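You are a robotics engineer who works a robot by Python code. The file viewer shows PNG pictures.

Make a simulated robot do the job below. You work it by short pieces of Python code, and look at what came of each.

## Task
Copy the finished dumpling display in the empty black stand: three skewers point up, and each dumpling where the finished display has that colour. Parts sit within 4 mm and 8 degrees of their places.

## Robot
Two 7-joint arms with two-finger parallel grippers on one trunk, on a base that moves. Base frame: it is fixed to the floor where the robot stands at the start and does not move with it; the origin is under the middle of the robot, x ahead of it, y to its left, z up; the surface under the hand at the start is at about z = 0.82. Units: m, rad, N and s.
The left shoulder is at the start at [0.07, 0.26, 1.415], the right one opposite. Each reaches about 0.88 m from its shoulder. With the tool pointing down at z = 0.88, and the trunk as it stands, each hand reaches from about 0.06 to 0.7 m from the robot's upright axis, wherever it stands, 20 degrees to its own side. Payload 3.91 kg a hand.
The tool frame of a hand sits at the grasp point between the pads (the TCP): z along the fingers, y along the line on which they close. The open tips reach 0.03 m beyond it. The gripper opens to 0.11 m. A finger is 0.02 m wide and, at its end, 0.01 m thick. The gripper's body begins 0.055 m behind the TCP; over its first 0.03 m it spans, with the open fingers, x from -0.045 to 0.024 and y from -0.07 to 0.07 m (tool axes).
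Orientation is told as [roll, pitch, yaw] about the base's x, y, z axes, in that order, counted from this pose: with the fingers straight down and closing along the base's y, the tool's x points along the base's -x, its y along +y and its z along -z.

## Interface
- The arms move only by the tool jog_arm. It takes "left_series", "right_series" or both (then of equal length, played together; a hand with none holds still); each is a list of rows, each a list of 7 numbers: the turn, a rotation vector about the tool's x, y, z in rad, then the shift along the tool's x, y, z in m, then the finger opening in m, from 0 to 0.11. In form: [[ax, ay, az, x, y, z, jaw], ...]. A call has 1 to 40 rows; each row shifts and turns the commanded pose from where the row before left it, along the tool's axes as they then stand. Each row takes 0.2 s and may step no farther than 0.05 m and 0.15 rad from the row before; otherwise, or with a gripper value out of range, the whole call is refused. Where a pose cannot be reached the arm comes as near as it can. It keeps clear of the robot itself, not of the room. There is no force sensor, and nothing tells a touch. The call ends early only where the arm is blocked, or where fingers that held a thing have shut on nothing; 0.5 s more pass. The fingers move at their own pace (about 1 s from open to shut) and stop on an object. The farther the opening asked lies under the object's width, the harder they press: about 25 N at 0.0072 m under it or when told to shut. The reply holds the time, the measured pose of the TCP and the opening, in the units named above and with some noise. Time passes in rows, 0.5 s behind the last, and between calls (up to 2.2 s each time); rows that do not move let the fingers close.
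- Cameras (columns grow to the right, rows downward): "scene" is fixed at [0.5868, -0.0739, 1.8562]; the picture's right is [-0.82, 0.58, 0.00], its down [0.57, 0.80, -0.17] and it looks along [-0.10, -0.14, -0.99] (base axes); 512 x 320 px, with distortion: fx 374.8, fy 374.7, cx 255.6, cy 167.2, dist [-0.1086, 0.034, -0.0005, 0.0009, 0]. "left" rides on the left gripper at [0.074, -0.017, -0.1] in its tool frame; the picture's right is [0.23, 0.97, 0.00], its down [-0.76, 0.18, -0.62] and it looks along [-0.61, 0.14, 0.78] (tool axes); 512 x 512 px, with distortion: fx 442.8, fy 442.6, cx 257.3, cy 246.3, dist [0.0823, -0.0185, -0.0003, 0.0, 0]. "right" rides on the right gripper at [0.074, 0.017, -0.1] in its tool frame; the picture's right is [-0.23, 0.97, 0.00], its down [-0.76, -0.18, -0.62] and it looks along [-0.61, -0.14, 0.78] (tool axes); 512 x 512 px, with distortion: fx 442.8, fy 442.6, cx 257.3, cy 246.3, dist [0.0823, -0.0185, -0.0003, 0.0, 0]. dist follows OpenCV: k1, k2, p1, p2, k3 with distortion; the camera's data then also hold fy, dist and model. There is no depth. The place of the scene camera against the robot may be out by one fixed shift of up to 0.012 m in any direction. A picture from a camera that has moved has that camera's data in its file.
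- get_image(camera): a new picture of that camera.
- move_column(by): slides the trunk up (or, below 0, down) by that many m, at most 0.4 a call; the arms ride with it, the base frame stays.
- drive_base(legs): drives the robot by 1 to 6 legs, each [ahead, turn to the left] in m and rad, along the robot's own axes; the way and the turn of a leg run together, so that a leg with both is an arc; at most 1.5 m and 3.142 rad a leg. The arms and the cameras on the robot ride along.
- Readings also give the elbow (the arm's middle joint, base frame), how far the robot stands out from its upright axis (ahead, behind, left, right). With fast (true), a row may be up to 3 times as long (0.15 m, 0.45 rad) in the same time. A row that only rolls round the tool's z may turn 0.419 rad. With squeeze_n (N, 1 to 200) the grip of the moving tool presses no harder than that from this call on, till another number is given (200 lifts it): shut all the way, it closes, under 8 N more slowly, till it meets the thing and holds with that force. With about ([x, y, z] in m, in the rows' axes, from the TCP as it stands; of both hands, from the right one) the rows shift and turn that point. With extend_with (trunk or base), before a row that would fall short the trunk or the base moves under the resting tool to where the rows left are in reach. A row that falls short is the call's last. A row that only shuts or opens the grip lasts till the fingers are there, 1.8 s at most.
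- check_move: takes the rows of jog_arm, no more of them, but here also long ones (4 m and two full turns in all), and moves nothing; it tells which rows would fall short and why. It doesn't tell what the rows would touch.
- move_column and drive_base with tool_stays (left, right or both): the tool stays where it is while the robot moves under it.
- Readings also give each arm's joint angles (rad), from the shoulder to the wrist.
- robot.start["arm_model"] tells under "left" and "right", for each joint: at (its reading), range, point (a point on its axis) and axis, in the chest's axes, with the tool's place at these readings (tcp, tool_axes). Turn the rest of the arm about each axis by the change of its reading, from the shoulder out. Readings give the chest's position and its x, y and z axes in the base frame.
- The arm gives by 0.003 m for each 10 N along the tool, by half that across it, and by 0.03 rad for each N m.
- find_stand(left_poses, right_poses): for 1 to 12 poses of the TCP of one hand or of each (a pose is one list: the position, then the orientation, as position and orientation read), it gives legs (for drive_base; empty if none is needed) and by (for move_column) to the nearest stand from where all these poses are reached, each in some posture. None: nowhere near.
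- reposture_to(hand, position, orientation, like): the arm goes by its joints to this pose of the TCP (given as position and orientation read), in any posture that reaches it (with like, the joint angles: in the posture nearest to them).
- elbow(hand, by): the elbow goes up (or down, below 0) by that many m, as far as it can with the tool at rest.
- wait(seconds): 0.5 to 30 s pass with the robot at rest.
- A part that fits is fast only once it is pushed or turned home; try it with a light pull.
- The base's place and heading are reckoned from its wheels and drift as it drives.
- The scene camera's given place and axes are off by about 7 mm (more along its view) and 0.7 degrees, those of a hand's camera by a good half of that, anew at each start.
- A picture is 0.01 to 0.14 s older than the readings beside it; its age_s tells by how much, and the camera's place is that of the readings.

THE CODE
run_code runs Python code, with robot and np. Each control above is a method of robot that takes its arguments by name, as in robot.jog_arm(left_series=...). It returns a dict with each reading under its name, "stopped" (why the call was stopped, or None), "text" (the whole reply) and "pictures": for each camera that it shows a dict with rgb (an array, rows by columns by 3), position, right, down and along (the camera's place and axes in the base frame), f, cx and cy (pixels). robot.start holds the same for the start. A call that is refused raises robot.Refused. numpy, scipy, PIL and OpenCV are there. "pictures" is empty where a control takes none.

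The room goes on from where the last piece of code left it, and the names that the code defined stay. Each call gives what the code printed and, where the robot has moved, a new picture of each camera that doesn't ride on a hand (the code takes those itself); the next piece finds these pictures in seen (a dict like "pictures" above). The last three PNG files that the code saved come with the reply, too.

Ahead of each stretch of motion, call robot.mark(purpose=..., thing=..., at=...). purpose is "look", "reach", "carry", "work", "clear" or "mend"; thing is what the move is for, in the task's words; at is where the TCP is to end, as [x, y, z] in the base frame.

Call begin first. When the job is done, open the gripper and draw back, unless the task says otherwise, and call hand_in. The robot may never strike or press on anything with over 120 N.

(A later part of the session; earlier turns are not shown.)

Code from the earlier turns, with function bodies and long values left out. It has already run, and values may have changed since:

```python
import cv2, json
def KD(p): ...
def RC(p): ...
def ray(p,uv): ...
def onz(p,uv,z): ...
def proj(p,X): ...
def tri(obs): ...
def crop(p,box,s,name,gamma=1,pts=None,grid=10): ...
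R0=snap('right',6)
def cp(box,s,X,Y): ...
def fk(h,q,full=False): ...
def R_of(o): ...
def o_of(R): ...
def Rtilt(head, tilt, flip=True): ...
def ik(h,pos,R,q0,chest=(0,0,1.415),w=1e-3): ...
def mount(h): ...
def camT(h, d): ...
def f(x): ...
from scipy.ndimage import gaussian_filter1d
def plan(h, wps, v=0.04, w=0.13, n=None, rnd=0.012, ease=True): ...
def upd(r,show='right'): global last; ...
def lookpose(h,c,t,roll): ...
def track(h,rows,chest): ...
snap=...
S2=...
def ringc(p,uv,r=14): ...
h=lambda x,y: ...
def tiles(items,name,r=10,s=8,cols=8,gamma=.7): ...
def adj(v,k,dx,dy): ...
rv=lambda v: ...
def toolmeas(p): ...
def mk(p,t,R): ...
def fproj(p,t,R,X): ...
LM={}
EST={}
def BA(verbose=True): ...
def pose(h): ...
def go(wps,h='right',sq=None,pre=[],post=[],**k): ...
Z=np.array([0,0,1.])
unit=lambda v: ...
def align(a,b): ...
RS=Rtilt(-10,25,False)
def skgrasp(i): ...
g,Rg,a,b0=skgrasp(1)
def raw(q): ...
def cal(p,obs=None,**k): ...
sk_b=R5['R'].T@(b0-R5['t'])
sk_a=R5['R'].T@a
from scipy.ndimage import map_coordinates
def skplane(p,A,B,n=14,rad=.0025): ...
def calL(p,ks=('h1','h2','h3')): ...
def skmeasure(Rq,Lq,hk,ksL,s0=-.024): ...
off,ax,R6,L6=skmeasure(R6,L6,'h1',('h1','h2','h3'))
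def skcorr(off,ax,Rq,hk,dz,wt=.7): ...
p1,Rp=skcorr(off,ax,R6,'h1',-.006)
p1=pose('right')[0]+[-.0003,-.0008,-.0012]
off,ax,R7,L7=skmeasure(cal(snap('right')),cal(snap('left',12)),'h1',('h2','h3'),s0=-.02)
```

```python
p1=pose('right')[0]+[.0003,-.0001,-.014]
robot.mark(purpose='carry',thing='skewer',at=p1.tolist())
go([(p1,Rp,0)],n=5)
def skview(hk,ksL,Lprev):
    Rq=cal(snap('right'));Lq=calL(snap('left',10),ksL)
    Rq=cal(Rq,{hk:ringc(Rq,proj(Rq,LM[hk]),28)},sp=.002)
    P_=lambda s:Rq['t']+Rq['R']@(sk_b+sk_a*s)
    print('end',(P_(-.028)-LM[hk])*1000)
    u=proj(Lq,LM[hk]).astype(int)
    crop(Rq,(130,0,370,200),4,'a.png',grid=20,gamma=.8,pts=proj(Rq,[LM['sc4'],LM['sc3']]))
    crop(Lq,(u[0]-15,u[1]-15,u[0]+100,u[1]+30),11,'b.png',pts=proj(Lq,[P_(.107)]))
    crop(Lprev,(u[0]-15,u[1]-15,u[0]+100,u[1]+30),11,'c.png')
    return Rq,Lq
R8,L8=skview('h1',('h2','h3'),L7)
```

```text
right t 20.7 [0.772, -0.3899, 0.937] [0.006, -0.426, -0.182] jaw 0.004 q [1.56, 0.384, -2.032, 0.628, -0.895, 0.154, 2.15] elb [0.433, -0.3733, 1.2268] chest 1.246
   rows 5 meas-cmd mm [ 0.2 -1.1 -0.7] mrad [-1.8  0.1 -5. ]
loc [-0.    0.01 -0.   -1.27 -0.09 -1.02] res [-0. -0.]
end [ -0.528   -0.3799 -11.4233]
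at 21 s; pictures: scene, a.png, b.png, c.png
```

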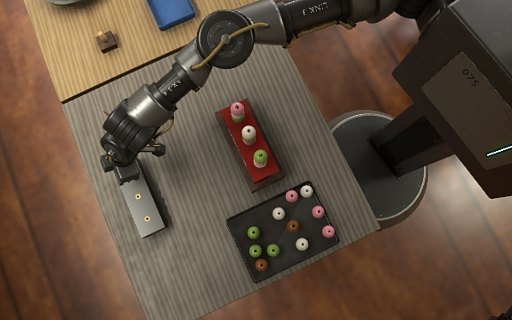

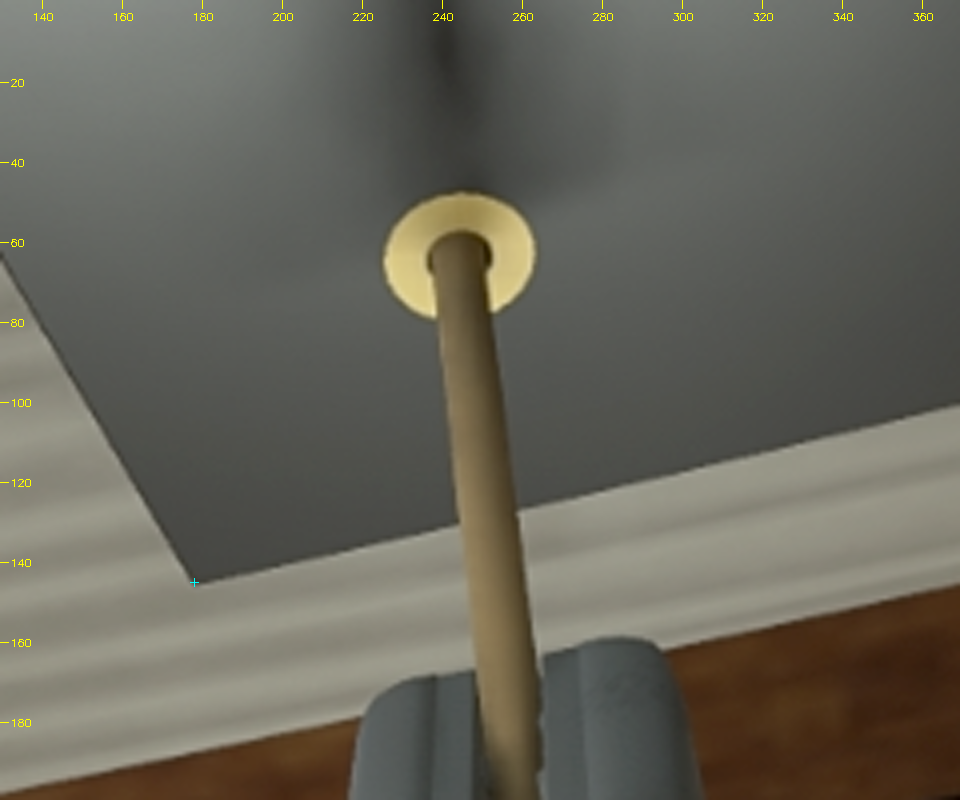

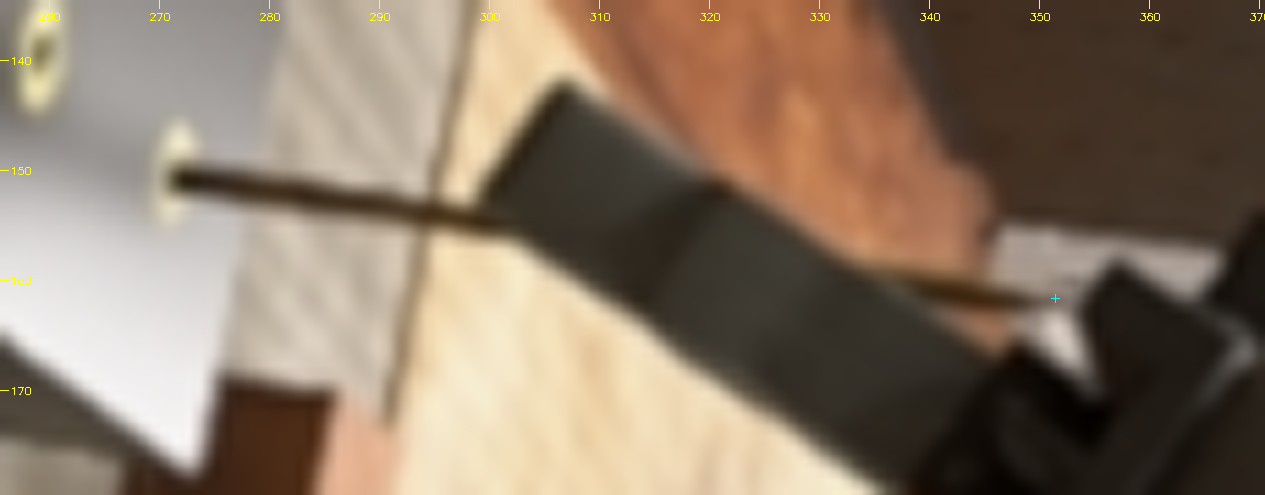

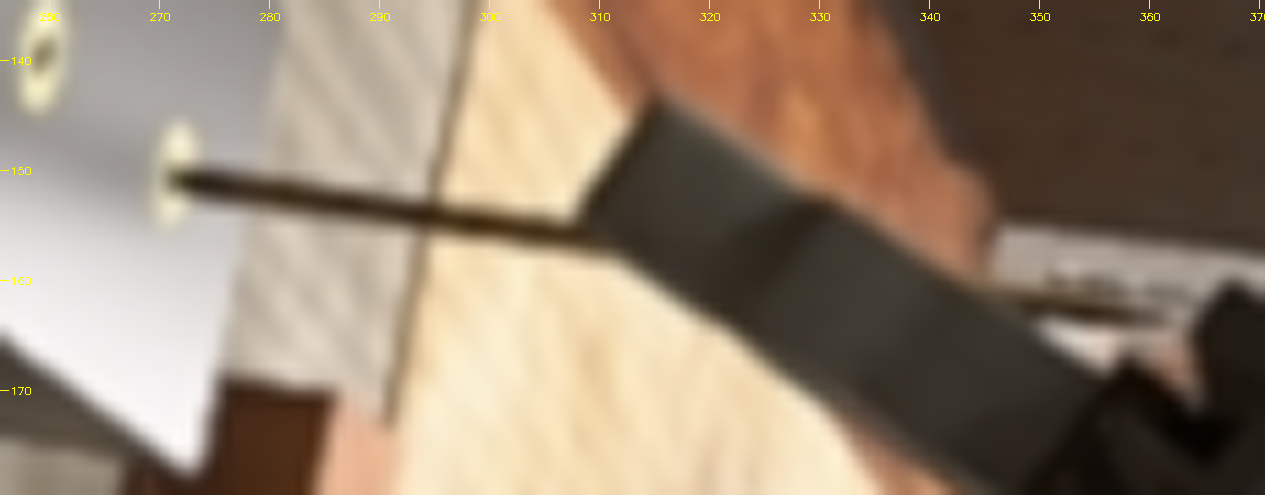

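```python
p1=pose('right')[0]+[.0002,0,-.020]
robot.mark(purpose='work',thing='skewer',at=p1.tolist())
go([(p1,Rp,0)],n=5)
R9,L9=skview('h1',('h2','h3'),L8)
```

```text
right t 22.0 [0.7732, -0.3888, 0.9167] [0.006, -0.427, -0.18] jaw 0.004 q [1.518, 0.358, -2.037, 0.567, -0.867, 0.168, 2.136] elb [0.4338, -0.3677, 1.2157] chest 1.246
   rows 5 meas-cmd mm [ 1.2  0.  -1. ] mrad [-1.9 -0.9 -3. ]
loc [ 0.    0.    0.   -0.12  0.43 -0.25] res [ 0. -0.]
end [  0.561   -0.0537 -31.1846]
at 22 s; pictures: scene, a.png, b.png, c.png
```

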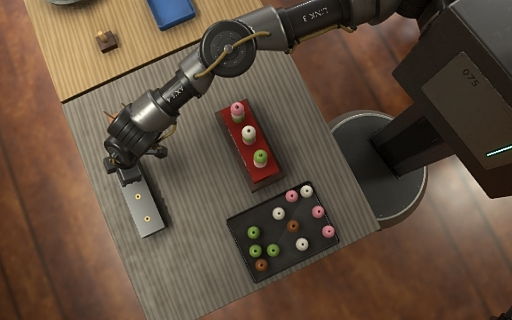

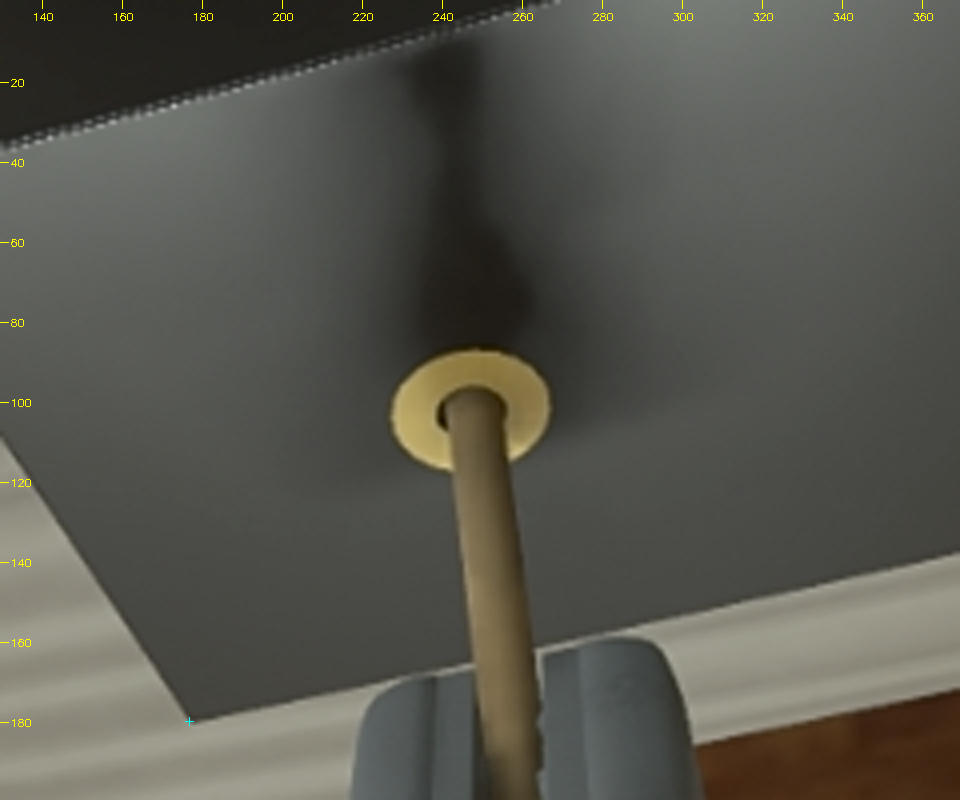

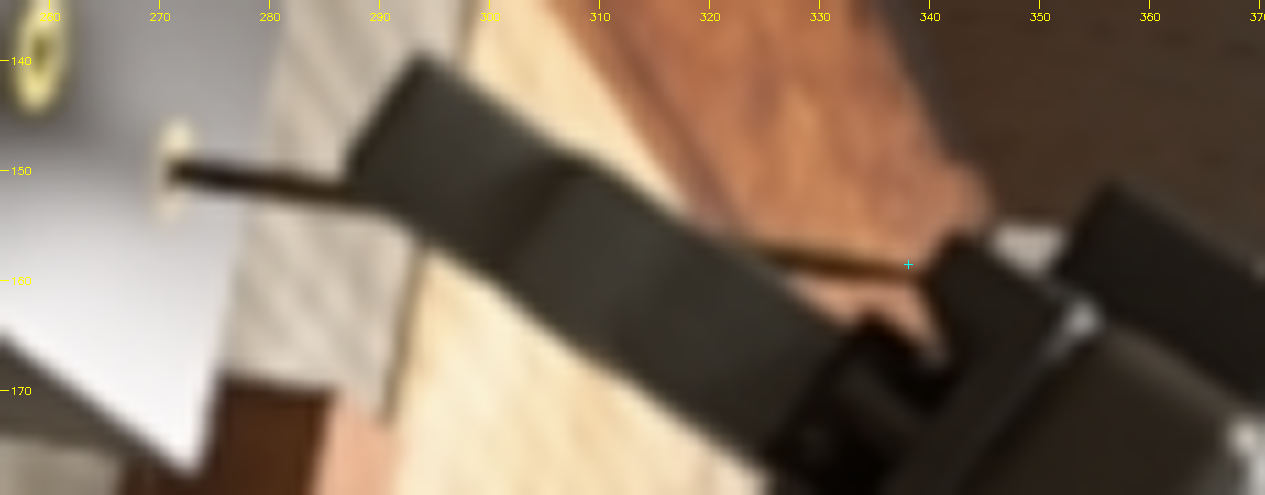

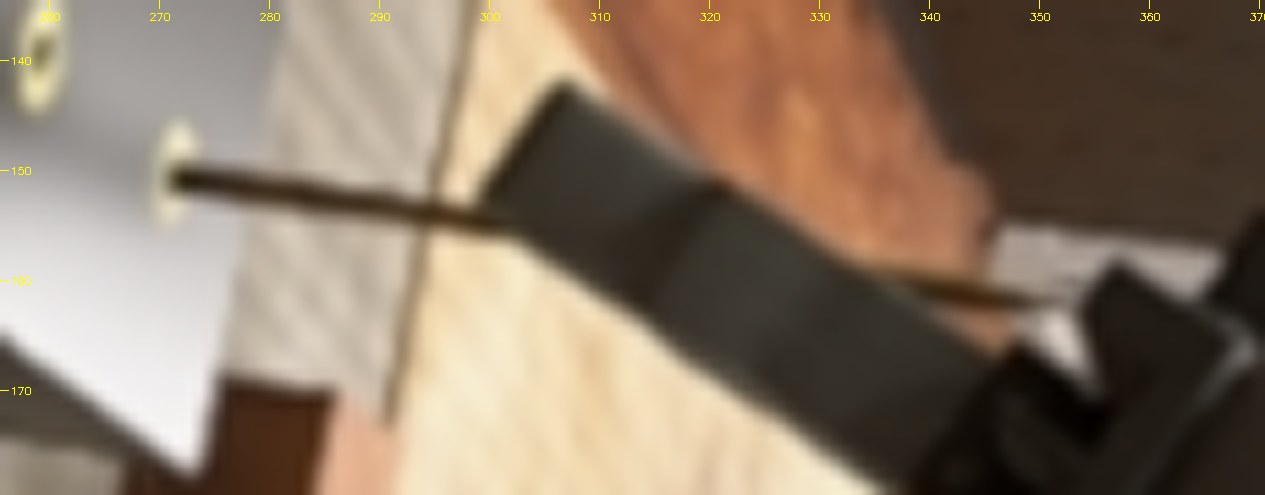

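```python
p1=pose('right')[0]+[-.0002,0,-.003]
robot.mark(purpose='work',thing='skewer',at=p1.tolist())
go([(p1,Rp,0)],n=2)
R10,L10=skview('h1',('h2','h3'),L9)
```

```text
right t 22.7 [0.7729, -0.3889, 0.9166] [0.008, -0.431, -0.181] jaw 0.004 q [1.517, 0.361, -2.033, 0.571, -0.864, 0.162, 2.136] elb [0.4312, -0.3695, 1.2133] chest 1.2452
   rows 2 meas-cmd mm [ 1.1 -0.1  1.9] mrad [-0.9 -5.1 -3.1]
loc [ 0.    0.    0.   -0.37  0.13 -0.39] res [-0. -0.]
end [  0.6607  -0.0386 -31.2325]
at 23 s; pictures: scene, a.png, b.png, c.png
```

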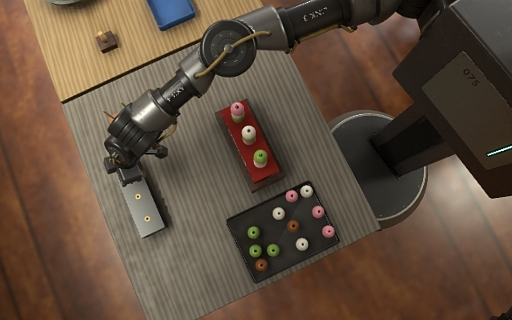

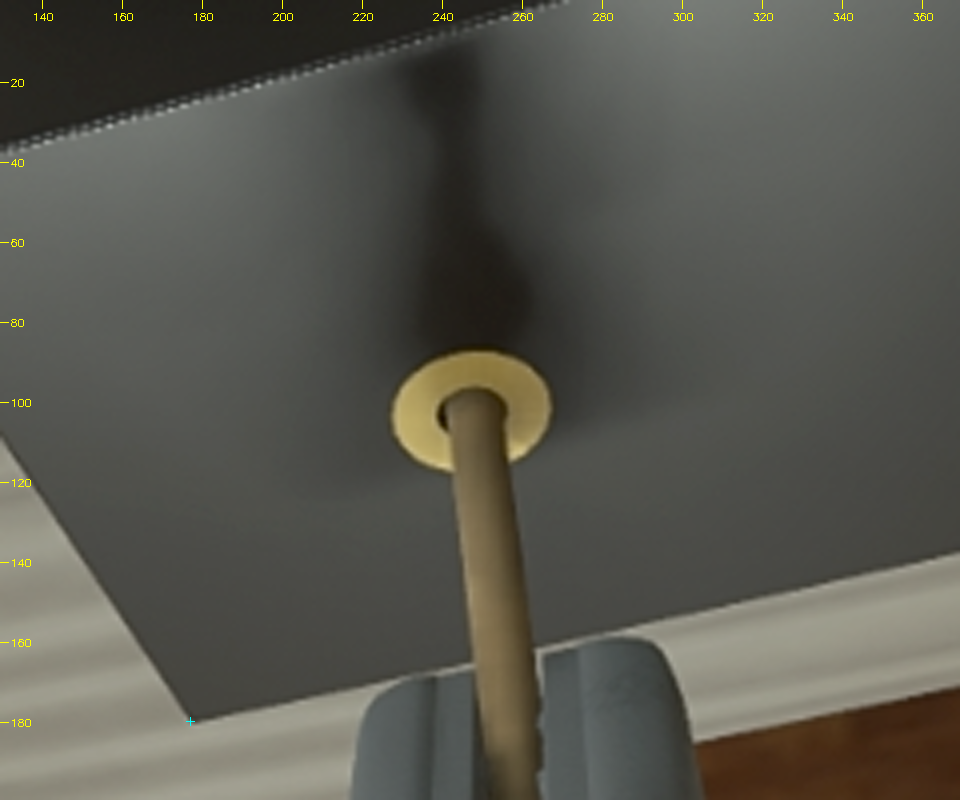

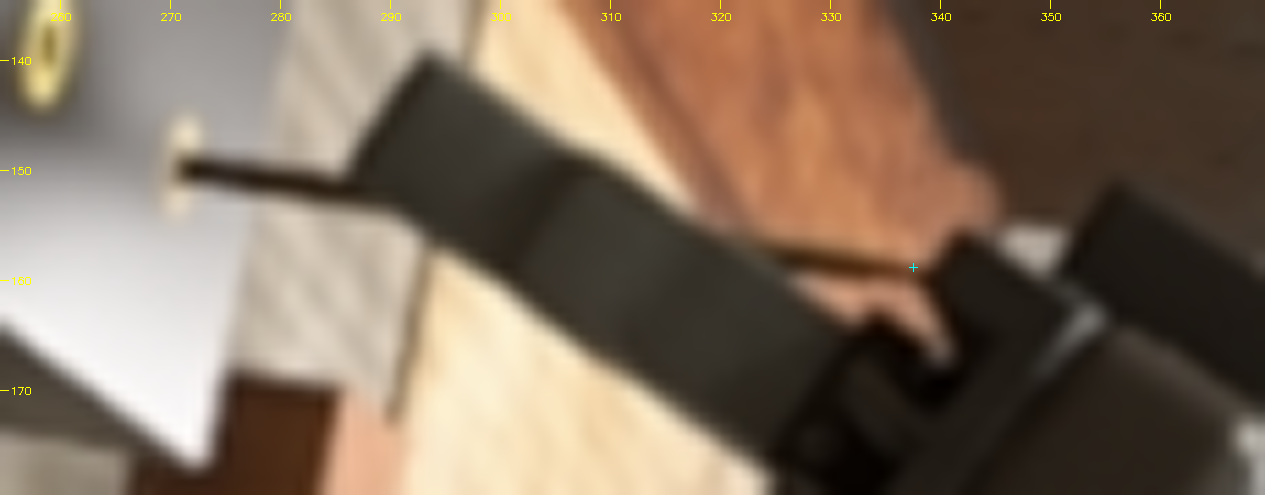

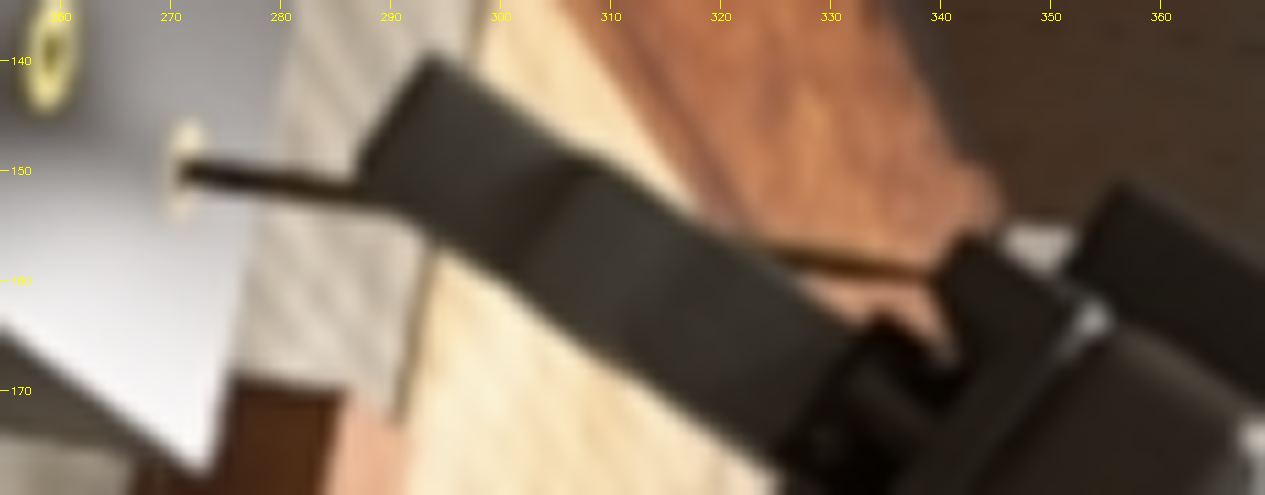

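```python
def sk_release_and_reach(i):
    global g,Rg,a,b0
    p,R=pose('right');fw=np.array([np.cos(np.radians(-10)),np.sin(np.radians(-10)),0])
    out=p-fw*.04+Z*.035
    robot.mark(purpose='clear',thing='skewer',at=out.tolist())
    go([(p+Z*.0025,R,0)],n=1,post=[.024])
    g,Rg,a,b0=skgrasp(i);g=g+a*.002
    robot.mark(purpose='reach',thing='skewer',at=g.tolist())
    pre=g-fw*.045+Z*.05
    go([(out,R,.024),(np.r_[pre[0]+.012,(out[1]+pre[1])/2+.02,.995],Rg,.024),(pre,Rg,.024),(g,Rg,.024)],v=.025,rnd=.008)
    q=cal(snap('right'));print(q['t']-g)
    crop(q,(0,0,512,400),2,'a.png',grid=50,pts=proj(q,[b0+a*s for s in(0,.02,.04,.052,.07,.09)]+[LM[k] for k in('r1','r2','r3','rc3','rc4','sc1','sb1','sc4','h1')]))
    return q
R11=sk_release_and_reach(2)
L11=calL(snap('left',10),('h2','h3'));crop(L11,(230,110,400,250),7,'b.png',pts=proj(L11,[LM['h1']+Z*.104]))
SC=mk(S2,*EST['S0'][:2]);R0c=mk(R0,*EST['R0'][:2])
print(tri([(SC,(220,110.7)),(R0c,(265.7,68.5))]),tri([(SC,(236.8,105.8)),(R0c,(374.7,57.3))]))
```

```text
right t 23.5 [0.7722, -0.3894, 0.9156] [0.008, -0.431, -0.181] jaw 0.0239 q [1.518, 0.374, -2.025, 0.592, -0.862, 0.15, 2.138] elb [0.4313, -0.3714, 1.2149] chest 1.246
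   rows 2 meas-cmd mm [ 0.4 -0.6 -1.6] mrad [-0.9 -5.1 -3.1]
right t 27.1 [0.6702, -0.5255, 0.9165] [-0.044, -0.402, -0.159] jaw 0.0239 q [1.616, 0.817, -2.058, 1.1, -0.841, -0.003, 2.1] elb [0.3461, -0.5146, 1.2443] chest 1.245
   rows 16 meas-cmd mm [ 1.6 -1.2 -0.8] mrad [-2.  -2.2 -2.3]
[ 0.002  -0.0004 -0.0009]
(array([ 0.4776, -0.3776,  0.9084]), [0.01, 0.01]) (array([ 0.4511, -0.3315,  1.0123]), [0.07, 0.07])
at 27 s; pictures: scene, a.png, b.png
```

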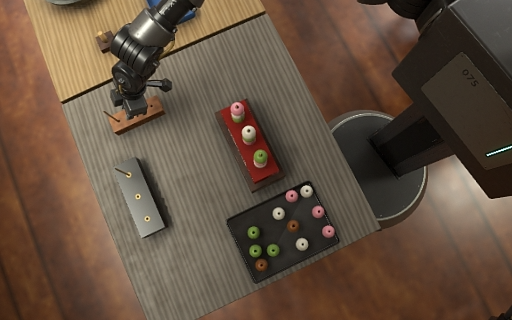

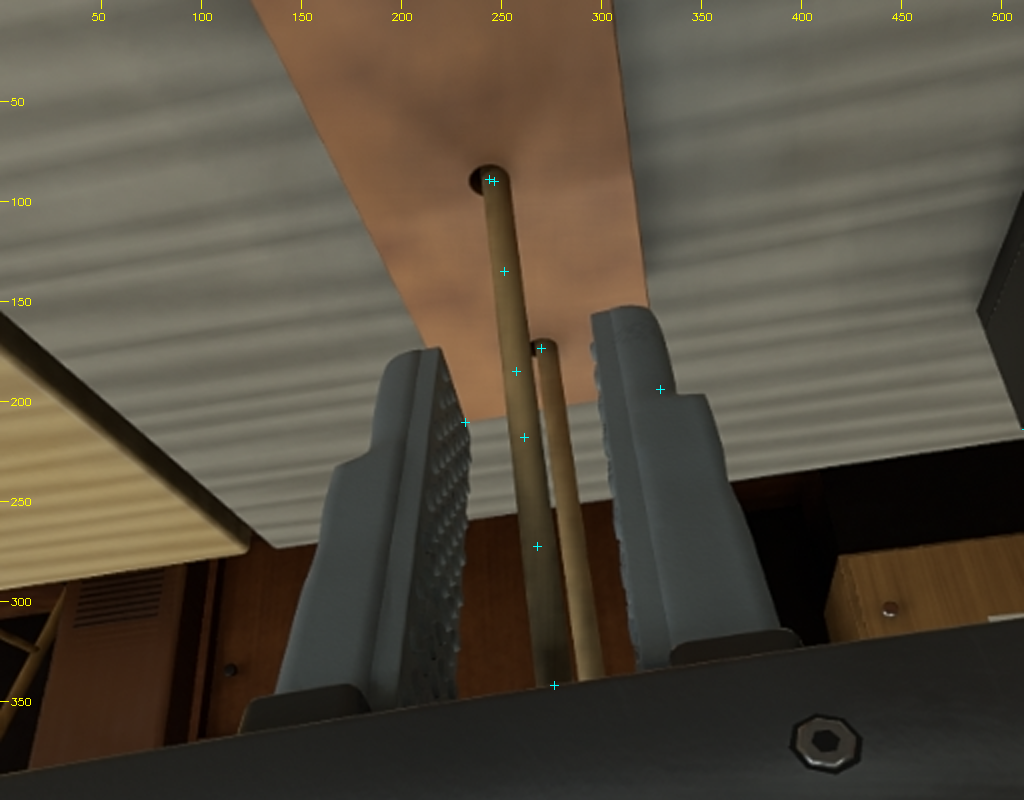

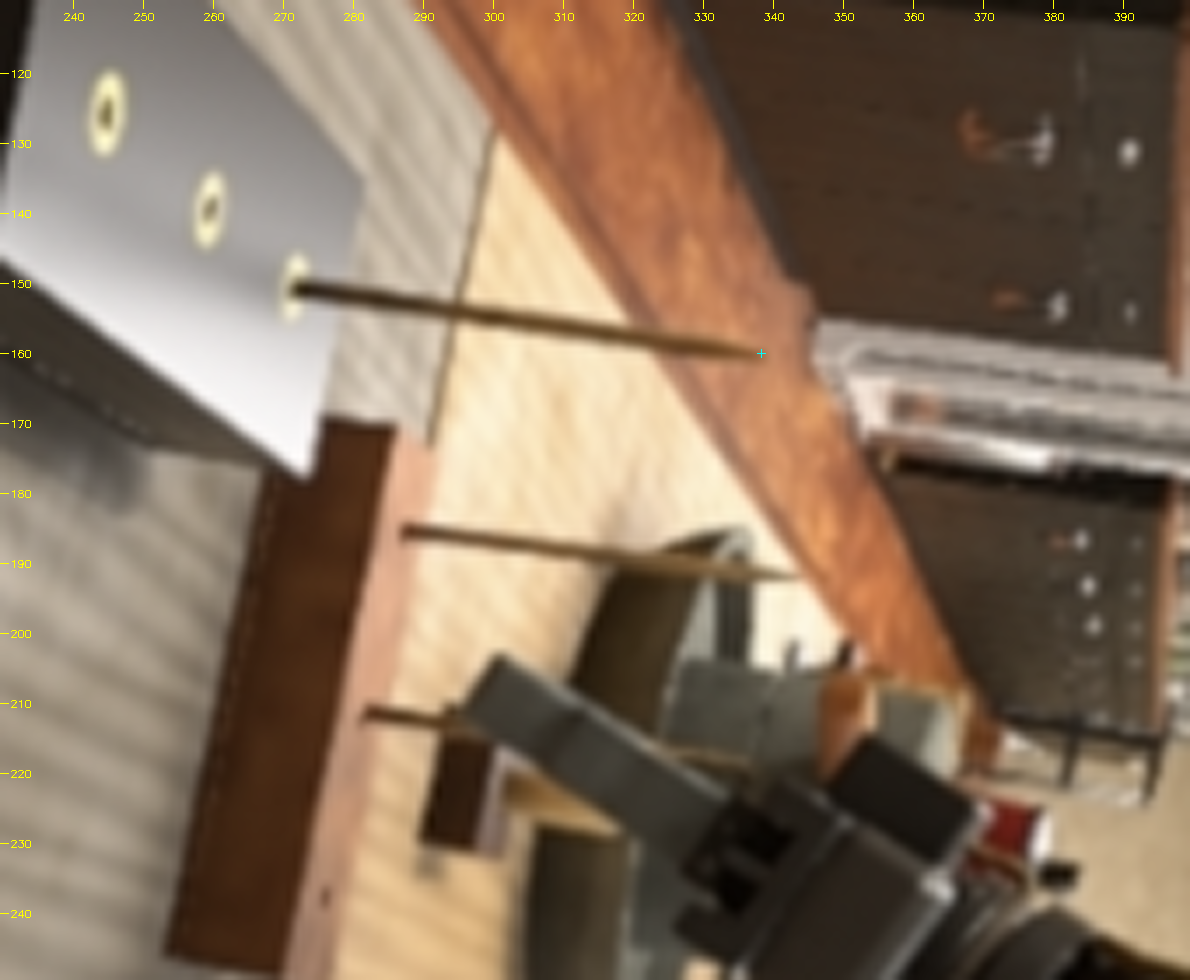

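```python
fw=np.array([np.cos(np.radians(-10)),np.sin(np.radians(-10)),0]);lf=np.cross(Z,fw)
def sk_carry(i,uvh,ksL):
    global sk_b,sk_a,Rp
    hk='h%d'%i
    robot.mark(purpose='reach',thing='skewer',at=g.tolist())
    r=go([],post=[0.0],sq=25)
    assert .002<r['right_grip_width']<.006
    q=cal(snap('right'),{'r%d'%i:uvh})
    crop(q,(180,40,320,200),4,'c.png',grid=20,gamma=.7,pts=[uvh])
    sk_b=q['R'].T@(b0-q['t']);sk_a=q['R'].T@a;print(sk_b,sk_a)
    sk_b[1]=0.;sk_a[1]=.005;sk_a=unit(sk_a)
    Rp=align(RS@sk_a,Z)@RS
    ph=LM[hk]+Z*(.028+.007)-Rp@sk_b+[-.0005,.0006,0]
    robot.mark(purpose='carry',thing='skewer',at=ph.tolist())
    up=g+a*.045;back=max((ph-up)@fw,.045)
    mid=up+lf*.05+Z*.015;mid+=fw*min(0,(ph-mid)@fw-.055)
    go([(up,Rg,0),(mid,Rg,0),(ph-fw*.05-lf*.025+Z*.016,Rp,0),(ph-fw*.02+Z*.012,Rp,0),(ph,Rp,0)],v=.025,rnd=.006)
    return skmeasure(cal(snap('right')),cal(snap('left',12)),hk,ksL,s0=-.02)
off,ax,R12,L12=sk_carry(2,(244.5,89.5),('h3',))
```

```text
right t 27.9 [0.6708, -0.525, 0.9171] [-0.044, -0.402, -0.159] jaw 0.0041 q [1.618, 0.817, -2.058, 1.1, -0.841, -0.003, 2.1] elb [0.3461, -0.5146, 1.2443] chest 1.245
   rows 1 meas-cmd mm [ 2.2 -0.7 -0.2] mrad [-2.  -2.2 -2.3]
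loc [ 0.02  0.03 -0.   -0.55  0.26 -0.56] res [ 0.  -0.1]
[ 0.0241 -0.      0.058 ] [-0.4231  0.0018 -0.9061]
right t 31.4 [0.7836, -0.3258, 0.956] [0.002, -0.439, -0.178] jaw 0.0041 q [1.592, 0.288, -2.0, 0.644, -0.955, 0.093, 2.227] elb [0.439, -0.3452, 1.2387] chest 1.2452
   rows 15 meas-cmd mm [ 1.3 -1.1 -1.1] mrad [-3.5 -1.5 -2.6]
loc [-0.    0.   -0.   -0.77 -0.01 -0.56] res [-0. -0.]
width 0.0050041040207748945 0.004110557149407035 fit 0.06265781139003523 0.056413969618984816 axis [-0.0029  0.0017  1.    ] model axis [0.0001 0.0036 1.    ] offset mm [-0.9738 -0.06    0.    ] model offset [-0.6237 -0.1512  0.    ] end height 0.00587626924343998
at 31 s; pictures: scene, c.png, a.png, b.png
```

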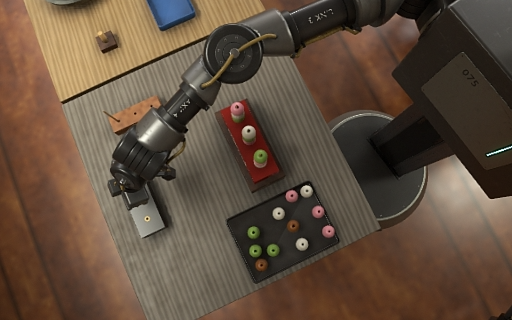

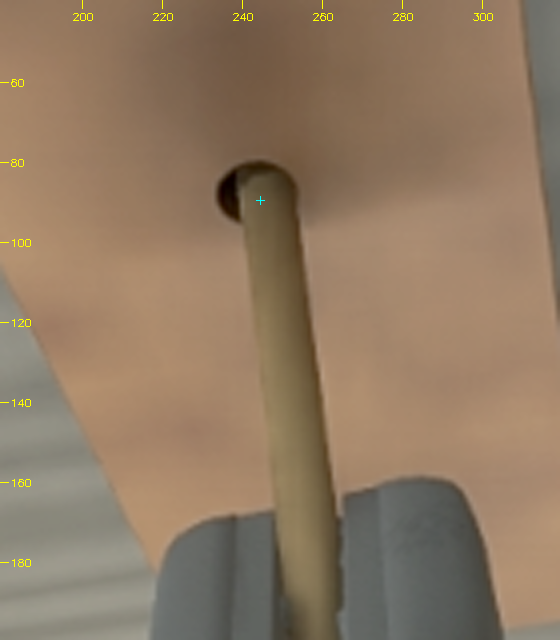

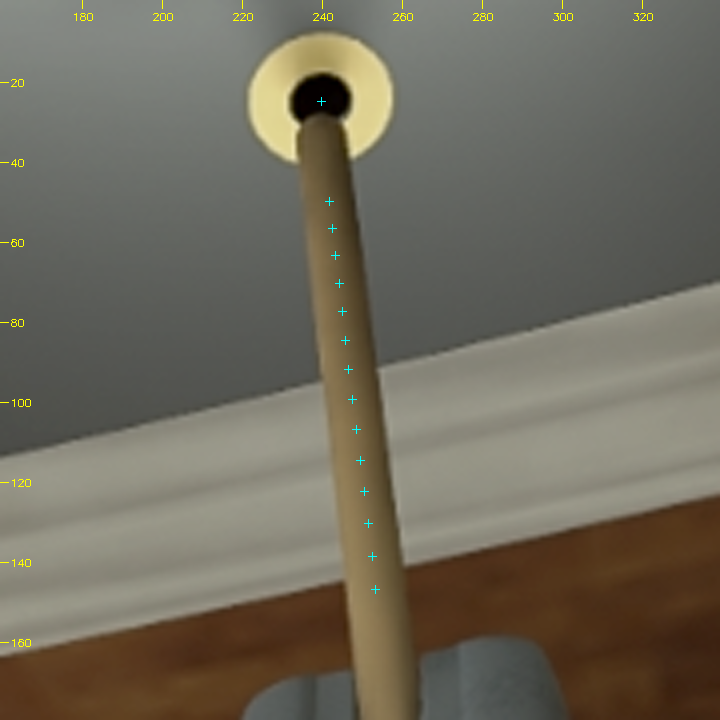

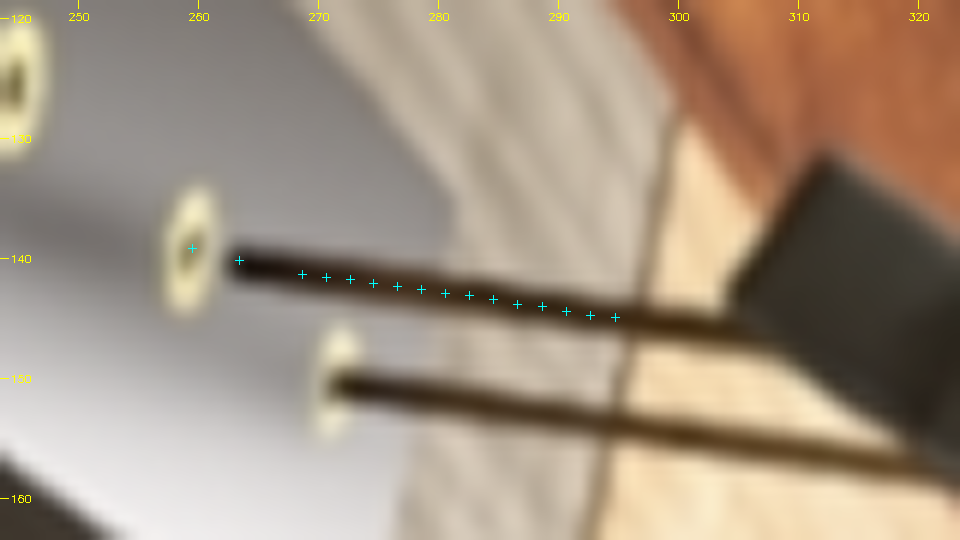

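```python
p1=pose('right')[0]+[.0009,0,-.0042]
robot.mark(purpose='carry',thing='skewer',at=p1.tolist())
go([(p1,Rp,0)],n=2)
off,ax,R13,L13=skmeasure(cal(snap('right')),cal(snap('left',12)),'h2',('h3',),s0=-.02)
```

```text
right t 32.3 [0.7824, -0.3266, 0.9525] [0.002, -0.439, -0.178] jaw 0.0041 q [1.58, 0.283, -2.002, 0.625, -0.946, 0.098, 2.22] elb [0.4435, -0.3401, 1.2348] chest 1.2452
   rows 2 meas-cmd mm [-0.8 -1.9 -0.4] mrad [-3.5 -1.5 -2.6]
loc [ 0.    0.    0.   -0.92  0.77 -0.89] res [ 0. -0.]
width 0.005014040138257847 0.004081762752981789 fit 0.0821919268410848 0.0467825835696892 axis [0.0028 0.0002 1.    ] model axis [-0.0007  0.0029  1.    ] offset mm [-0.5758 -0.5333  0.    ] model offset [-0.6117 -0.4465  0.    ] end height 0.0007762155253709935
at 32 s; pictures: scene, a.png, b.png
```

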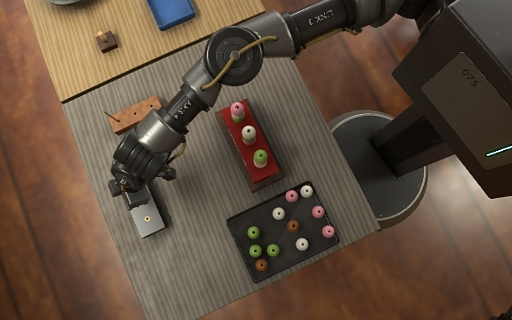

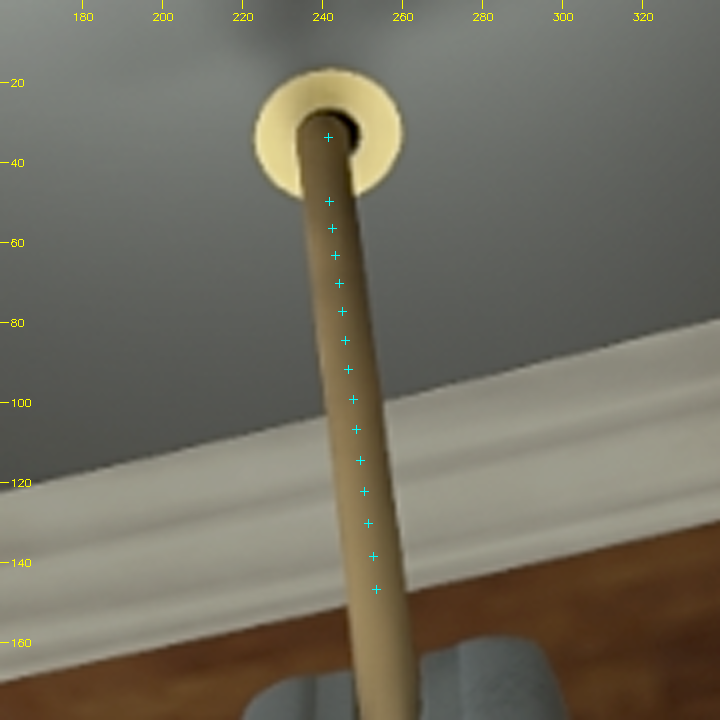

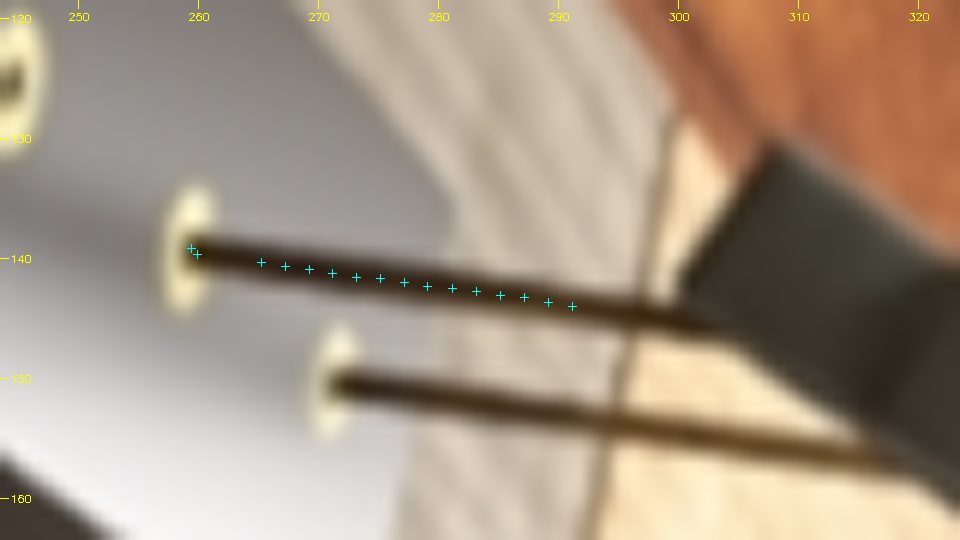

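```python
def sk_insert(hk,off,Rq,ksL,Lprev):
    p,R=pose('right');eh=(Rq['t']+Rq['R']@(sk_b-sk_a*.028))[2]-LM[hk][2]
    z0=toolmeas(Rq['raw'])[0][2]-p[2]
    p=p-off*.9;pe=p-Z*(eh+.0325)
    robot.mark(purpose='carry',thing='skewer',at=pe.tolist())
    go([(p,R,0),(p-Z*(eh+.007),R,0)],n=4,rnd=0)
    dz=toolmeas(snap('right',1))[0][2]-pose('right')[0][2]-z0;print('lag',dz)
    if dz<.0025:
        go([(pe,R,0)],n=6)
    return skview(hk,ksL,Lprev)
R14,L14=sk_insert('h2',off,R13,('h3',),L13)
```

```text
right t 33.6 [0.7845, -0.3237, 0.942] [0.003, -0.439, -0.18] jaw 0.0041 q [1.564, 0.272, -2.005, 0.6, -0.935, 0.103, 2.213] elb [0.4403, -0.3352, 1.2285] chest 1.2452
   rows 4 meas-cmd mm [ 0.8  0.5 -3.1] mrad [-2.6 -1.7 -4.2]
lag -0.0004847593710270992
right t 35.3 [0.7828, -0.3244, 0.9196] [0.002, -0.439, -0.18] jaw 0.0041 q [1.517, 0.25, -2.009, 0.543, -0.901, 0.112, 2.196] elb [0.4411, -0.3265, 1.2124] chest 1.2452
   rows 6 meas-cmd mm [-0.9 -0.2 -0. ] mrad [-3.5 -1.5 -4.6]
loc [-0.    0.   -0.   -0.38 -0.17 -0.31] res [-0. -0.]
end [  0.7327  -0.0115 -30.1204]
at 35 s; pictures: scene, a.png, b.png, c.png
```

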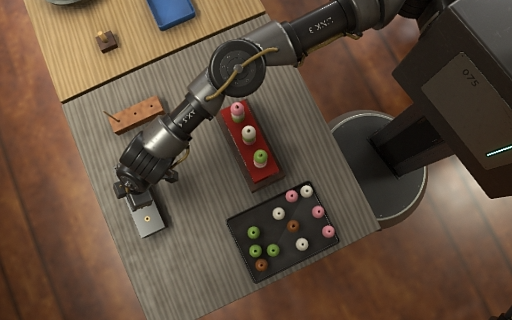

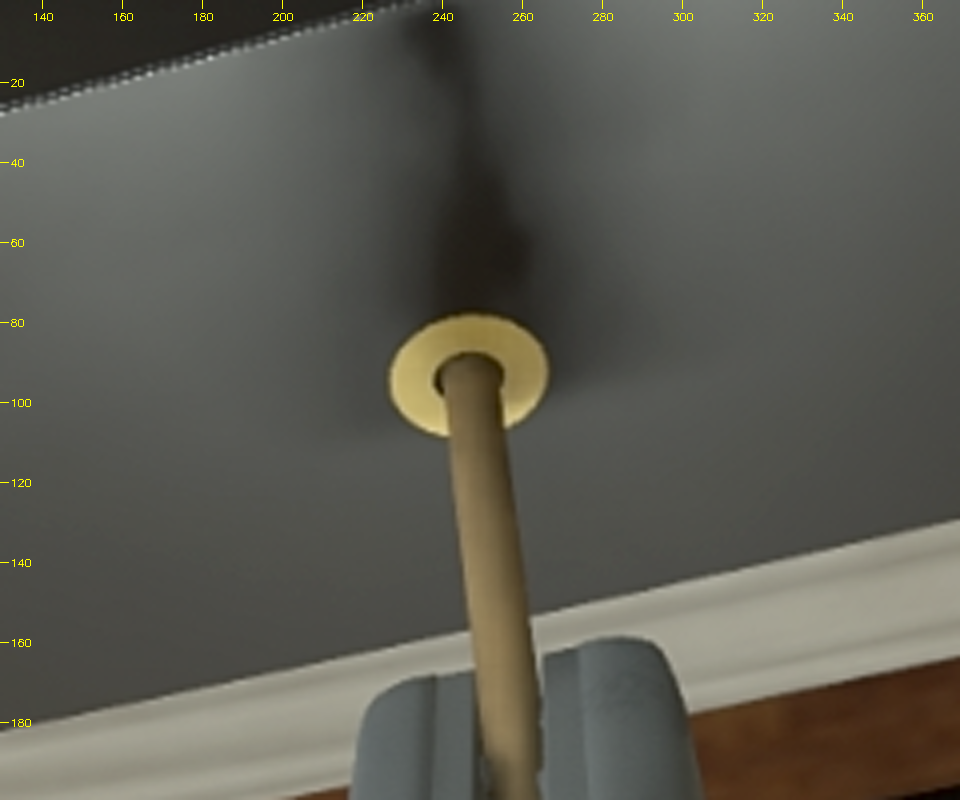

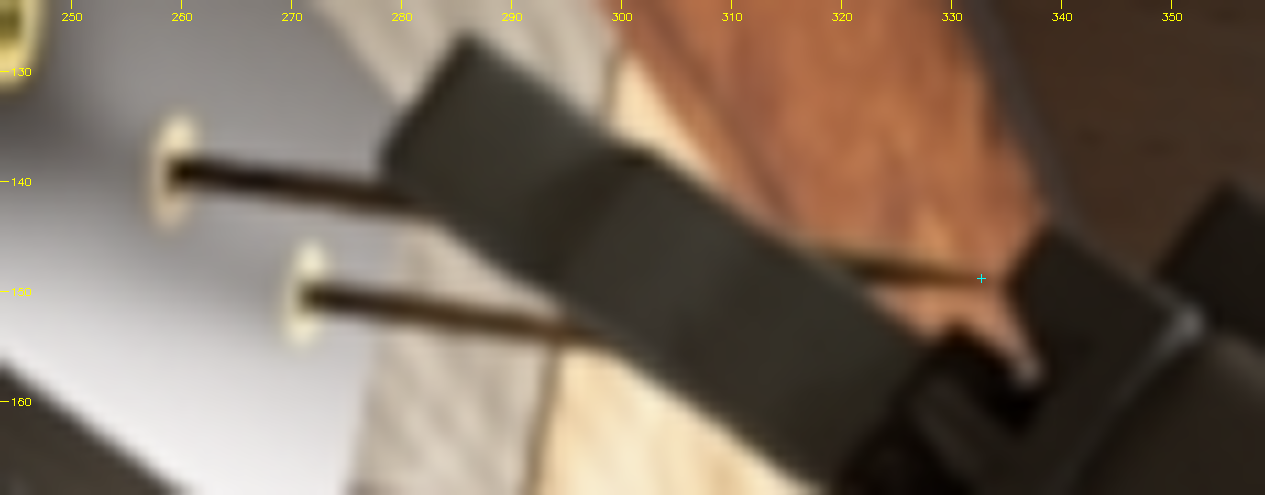

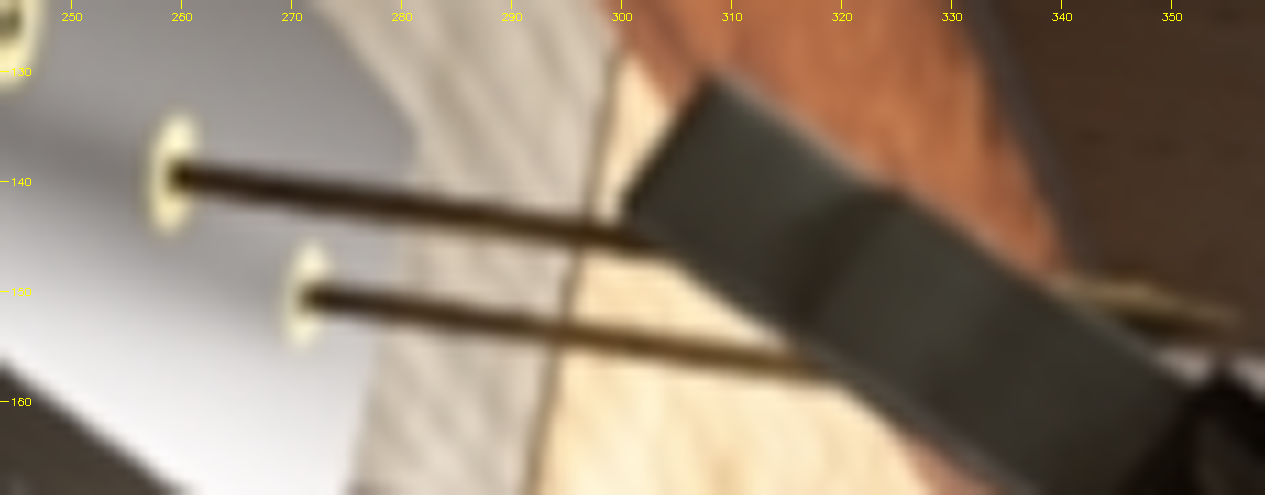

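```python
R15=sk_release_and_reach(3)
L15=calL(snap('left',10),('h3',));crop(L15,(230,110,400,250),7,'b.png',pts=proj(L15,[LM['h1']+Z*.104,LM['h2']+Z*.104]))
```

```text
right t 36.0 [0.7849, -0.3268, 0.9226] [0.002, -0.439, -0.178] jaw 0.0238 q [1.518, 0.248, -2.011, 0.534, -0.904, 0.115, 2.192] elb [0.4444, -0.3254, 1.2141] chest 1.2451
   rows 2 meas-cmd mm [ 1.2 -2.6  0.5] mrad [-3.5 -1.5 -2.6]
right t 40.1 [0.7172, -0.5336, 0.9175] [-0.04, -0.4, -0.162] jaw 0.0238 q [1.55, 0.639, -2.059, 0.695, -0.843, 0.19, 1.974] elb [0.3896, -0.4684, 1.221] chest 1.2452
   rows 17 meas-cmd mm [-0.6 -0.5  0.2] mrad [ 1.7 -5.  -3.7]
[-0.0005 -0.0008  0.0012]
at 40 s; pictures: scene, a.png, b.png
```

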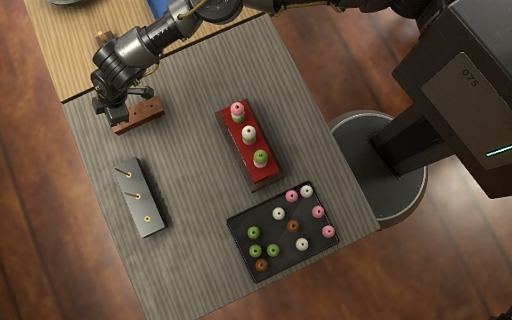

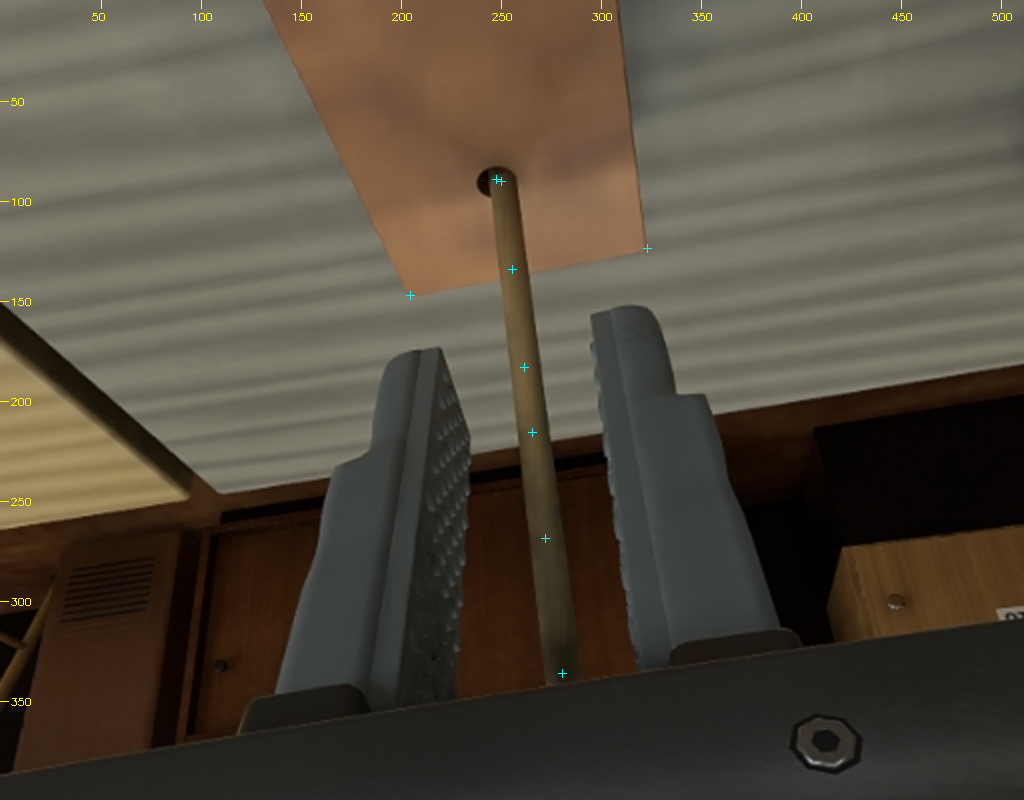

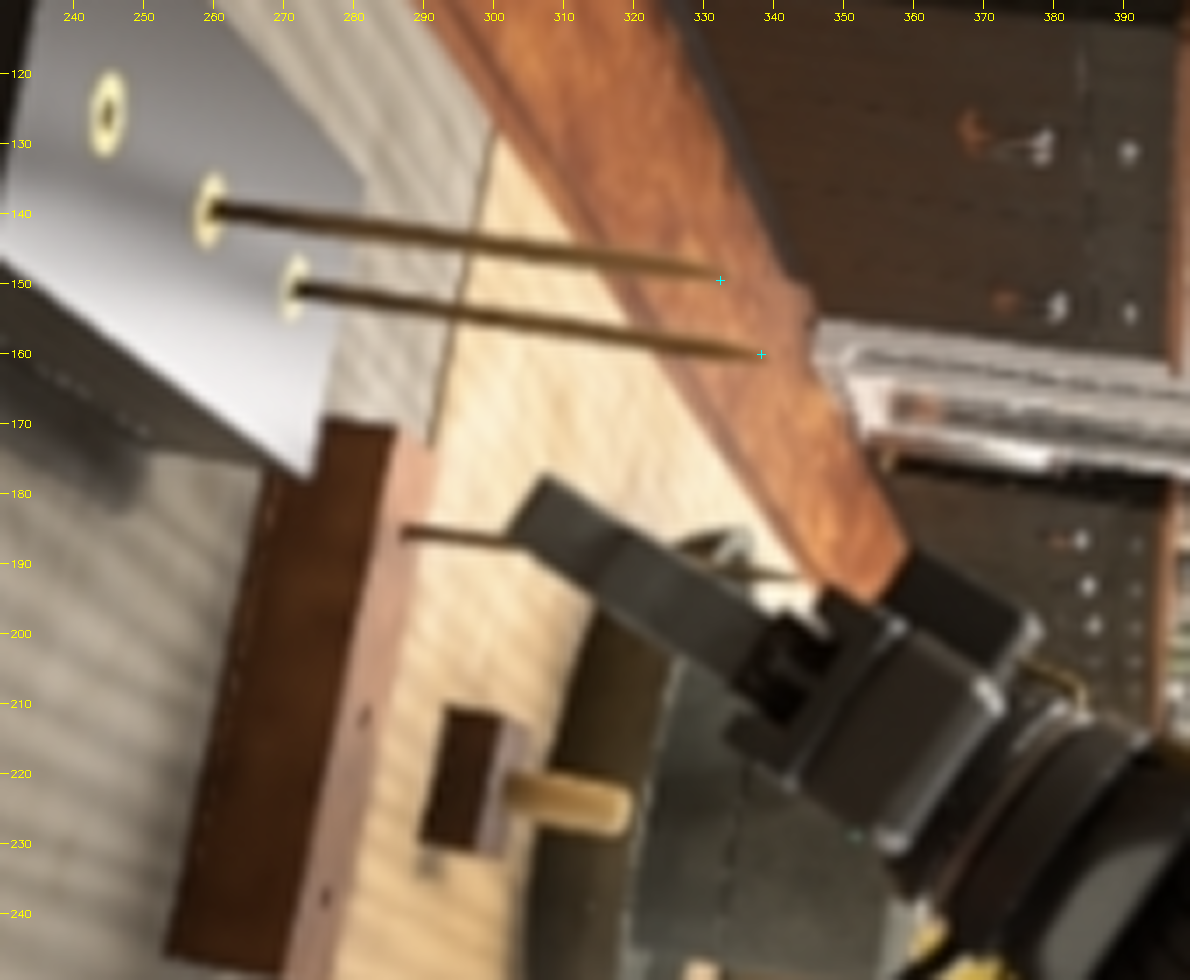

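```python
LREF=calL(L11,('h2','h3'))
def calL(p,ks=None):
    p=p.get('raw',p)
    gA,gB=[cv2.cvtColor(q['rgb'][72:152,188:236],cv2.COLOR_RGB2GRAY).astype(np.float32) for q in(LREF,p)]
    ed=lambda g:np.hypot(cv2.Sobel(np.sqrt(g),-1,1,0),cv2.Sobel(np.sqrt(g),-1,0,1))
    cc,W=cv2.findTransformECC(ed(gA),ed(gB),np.eye(2,3,dtype=np.float32),cv2.MOTION_TRANSLATION,(3,100,1e-6),None,3)
    return cal(p,{k:proj(LREF,LM[k])+W[:,2] for k in('h1','h2','h3')},sp=.002,show=False)
print(proj(calL(L15),LM['h3']),ringc(L15,proj(L15,LM['h3']),8))
_go=go;first=[True]
def go(wps,**k):
    if not wps and first[0]:
        first[0]=False;return _go([(g,Rg,.016)],n=1,**k)
    return _go(wps,**k)
g=g+lf*.0009
try: off,ax,R16,L16=sk_carry(3,(245.3,91.5),None)
finally: go=_go
```

```text
[244.9461 125.9467] (244.86769525225822, 125.92845340383344)
right t 41.1 [0.7168, -0.533, 0.916] [-0.042, -0.4, -0.162] jaw 0.004 q [1.546, 0.637, -2.058, 0.696, -0.841, 0.187, 1.976] elb [0.388, -0.4634, 1.2242] chest 1.2452
   rows 2 meas-cmd mm [-1.2 -0.8 -1.3] mrad [-0.2 -4.7 -4.4]
loc [-0.02 -0.03  0.    0.4  -0.34  0.46] res [-0.   0.1]
[ 0.0231 -0.      0.0587] [-0.4251  0.0014 -0.9051]
right t 44.9 [0.791, -0.26, 0.9582] [0.006, -0.439, -0.177] jaw 0.004 q [1.569, 0.133, -1.988, 0.501, -0.991, 0.106, 2.241] elb [0.4484, -0.2798, 1.2331] chest 1.2438
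   rows 17 meas-cmd mm [-1.1  0.7  0.9] mrad [0.4 0.  0.1]
loc [ 0.    0.   -0.   -1.23 -0.01 -0.92] res [-0. -0.]
width 0.004955582804442954 0.004385071052999623 fit 0.09021730947383383 0.044395477381536944 axis [-0.0032 -0.0018  1.    ] model axis [ 0.0014 -0.      1.    ] offset mm [-1.6217  0.7184  0.    ] model offset [-2.6939  0.9527  0.    ] end height 0.0068382710756544896
at 45 s; pictures: scene, c.png, a.png, b.png
```

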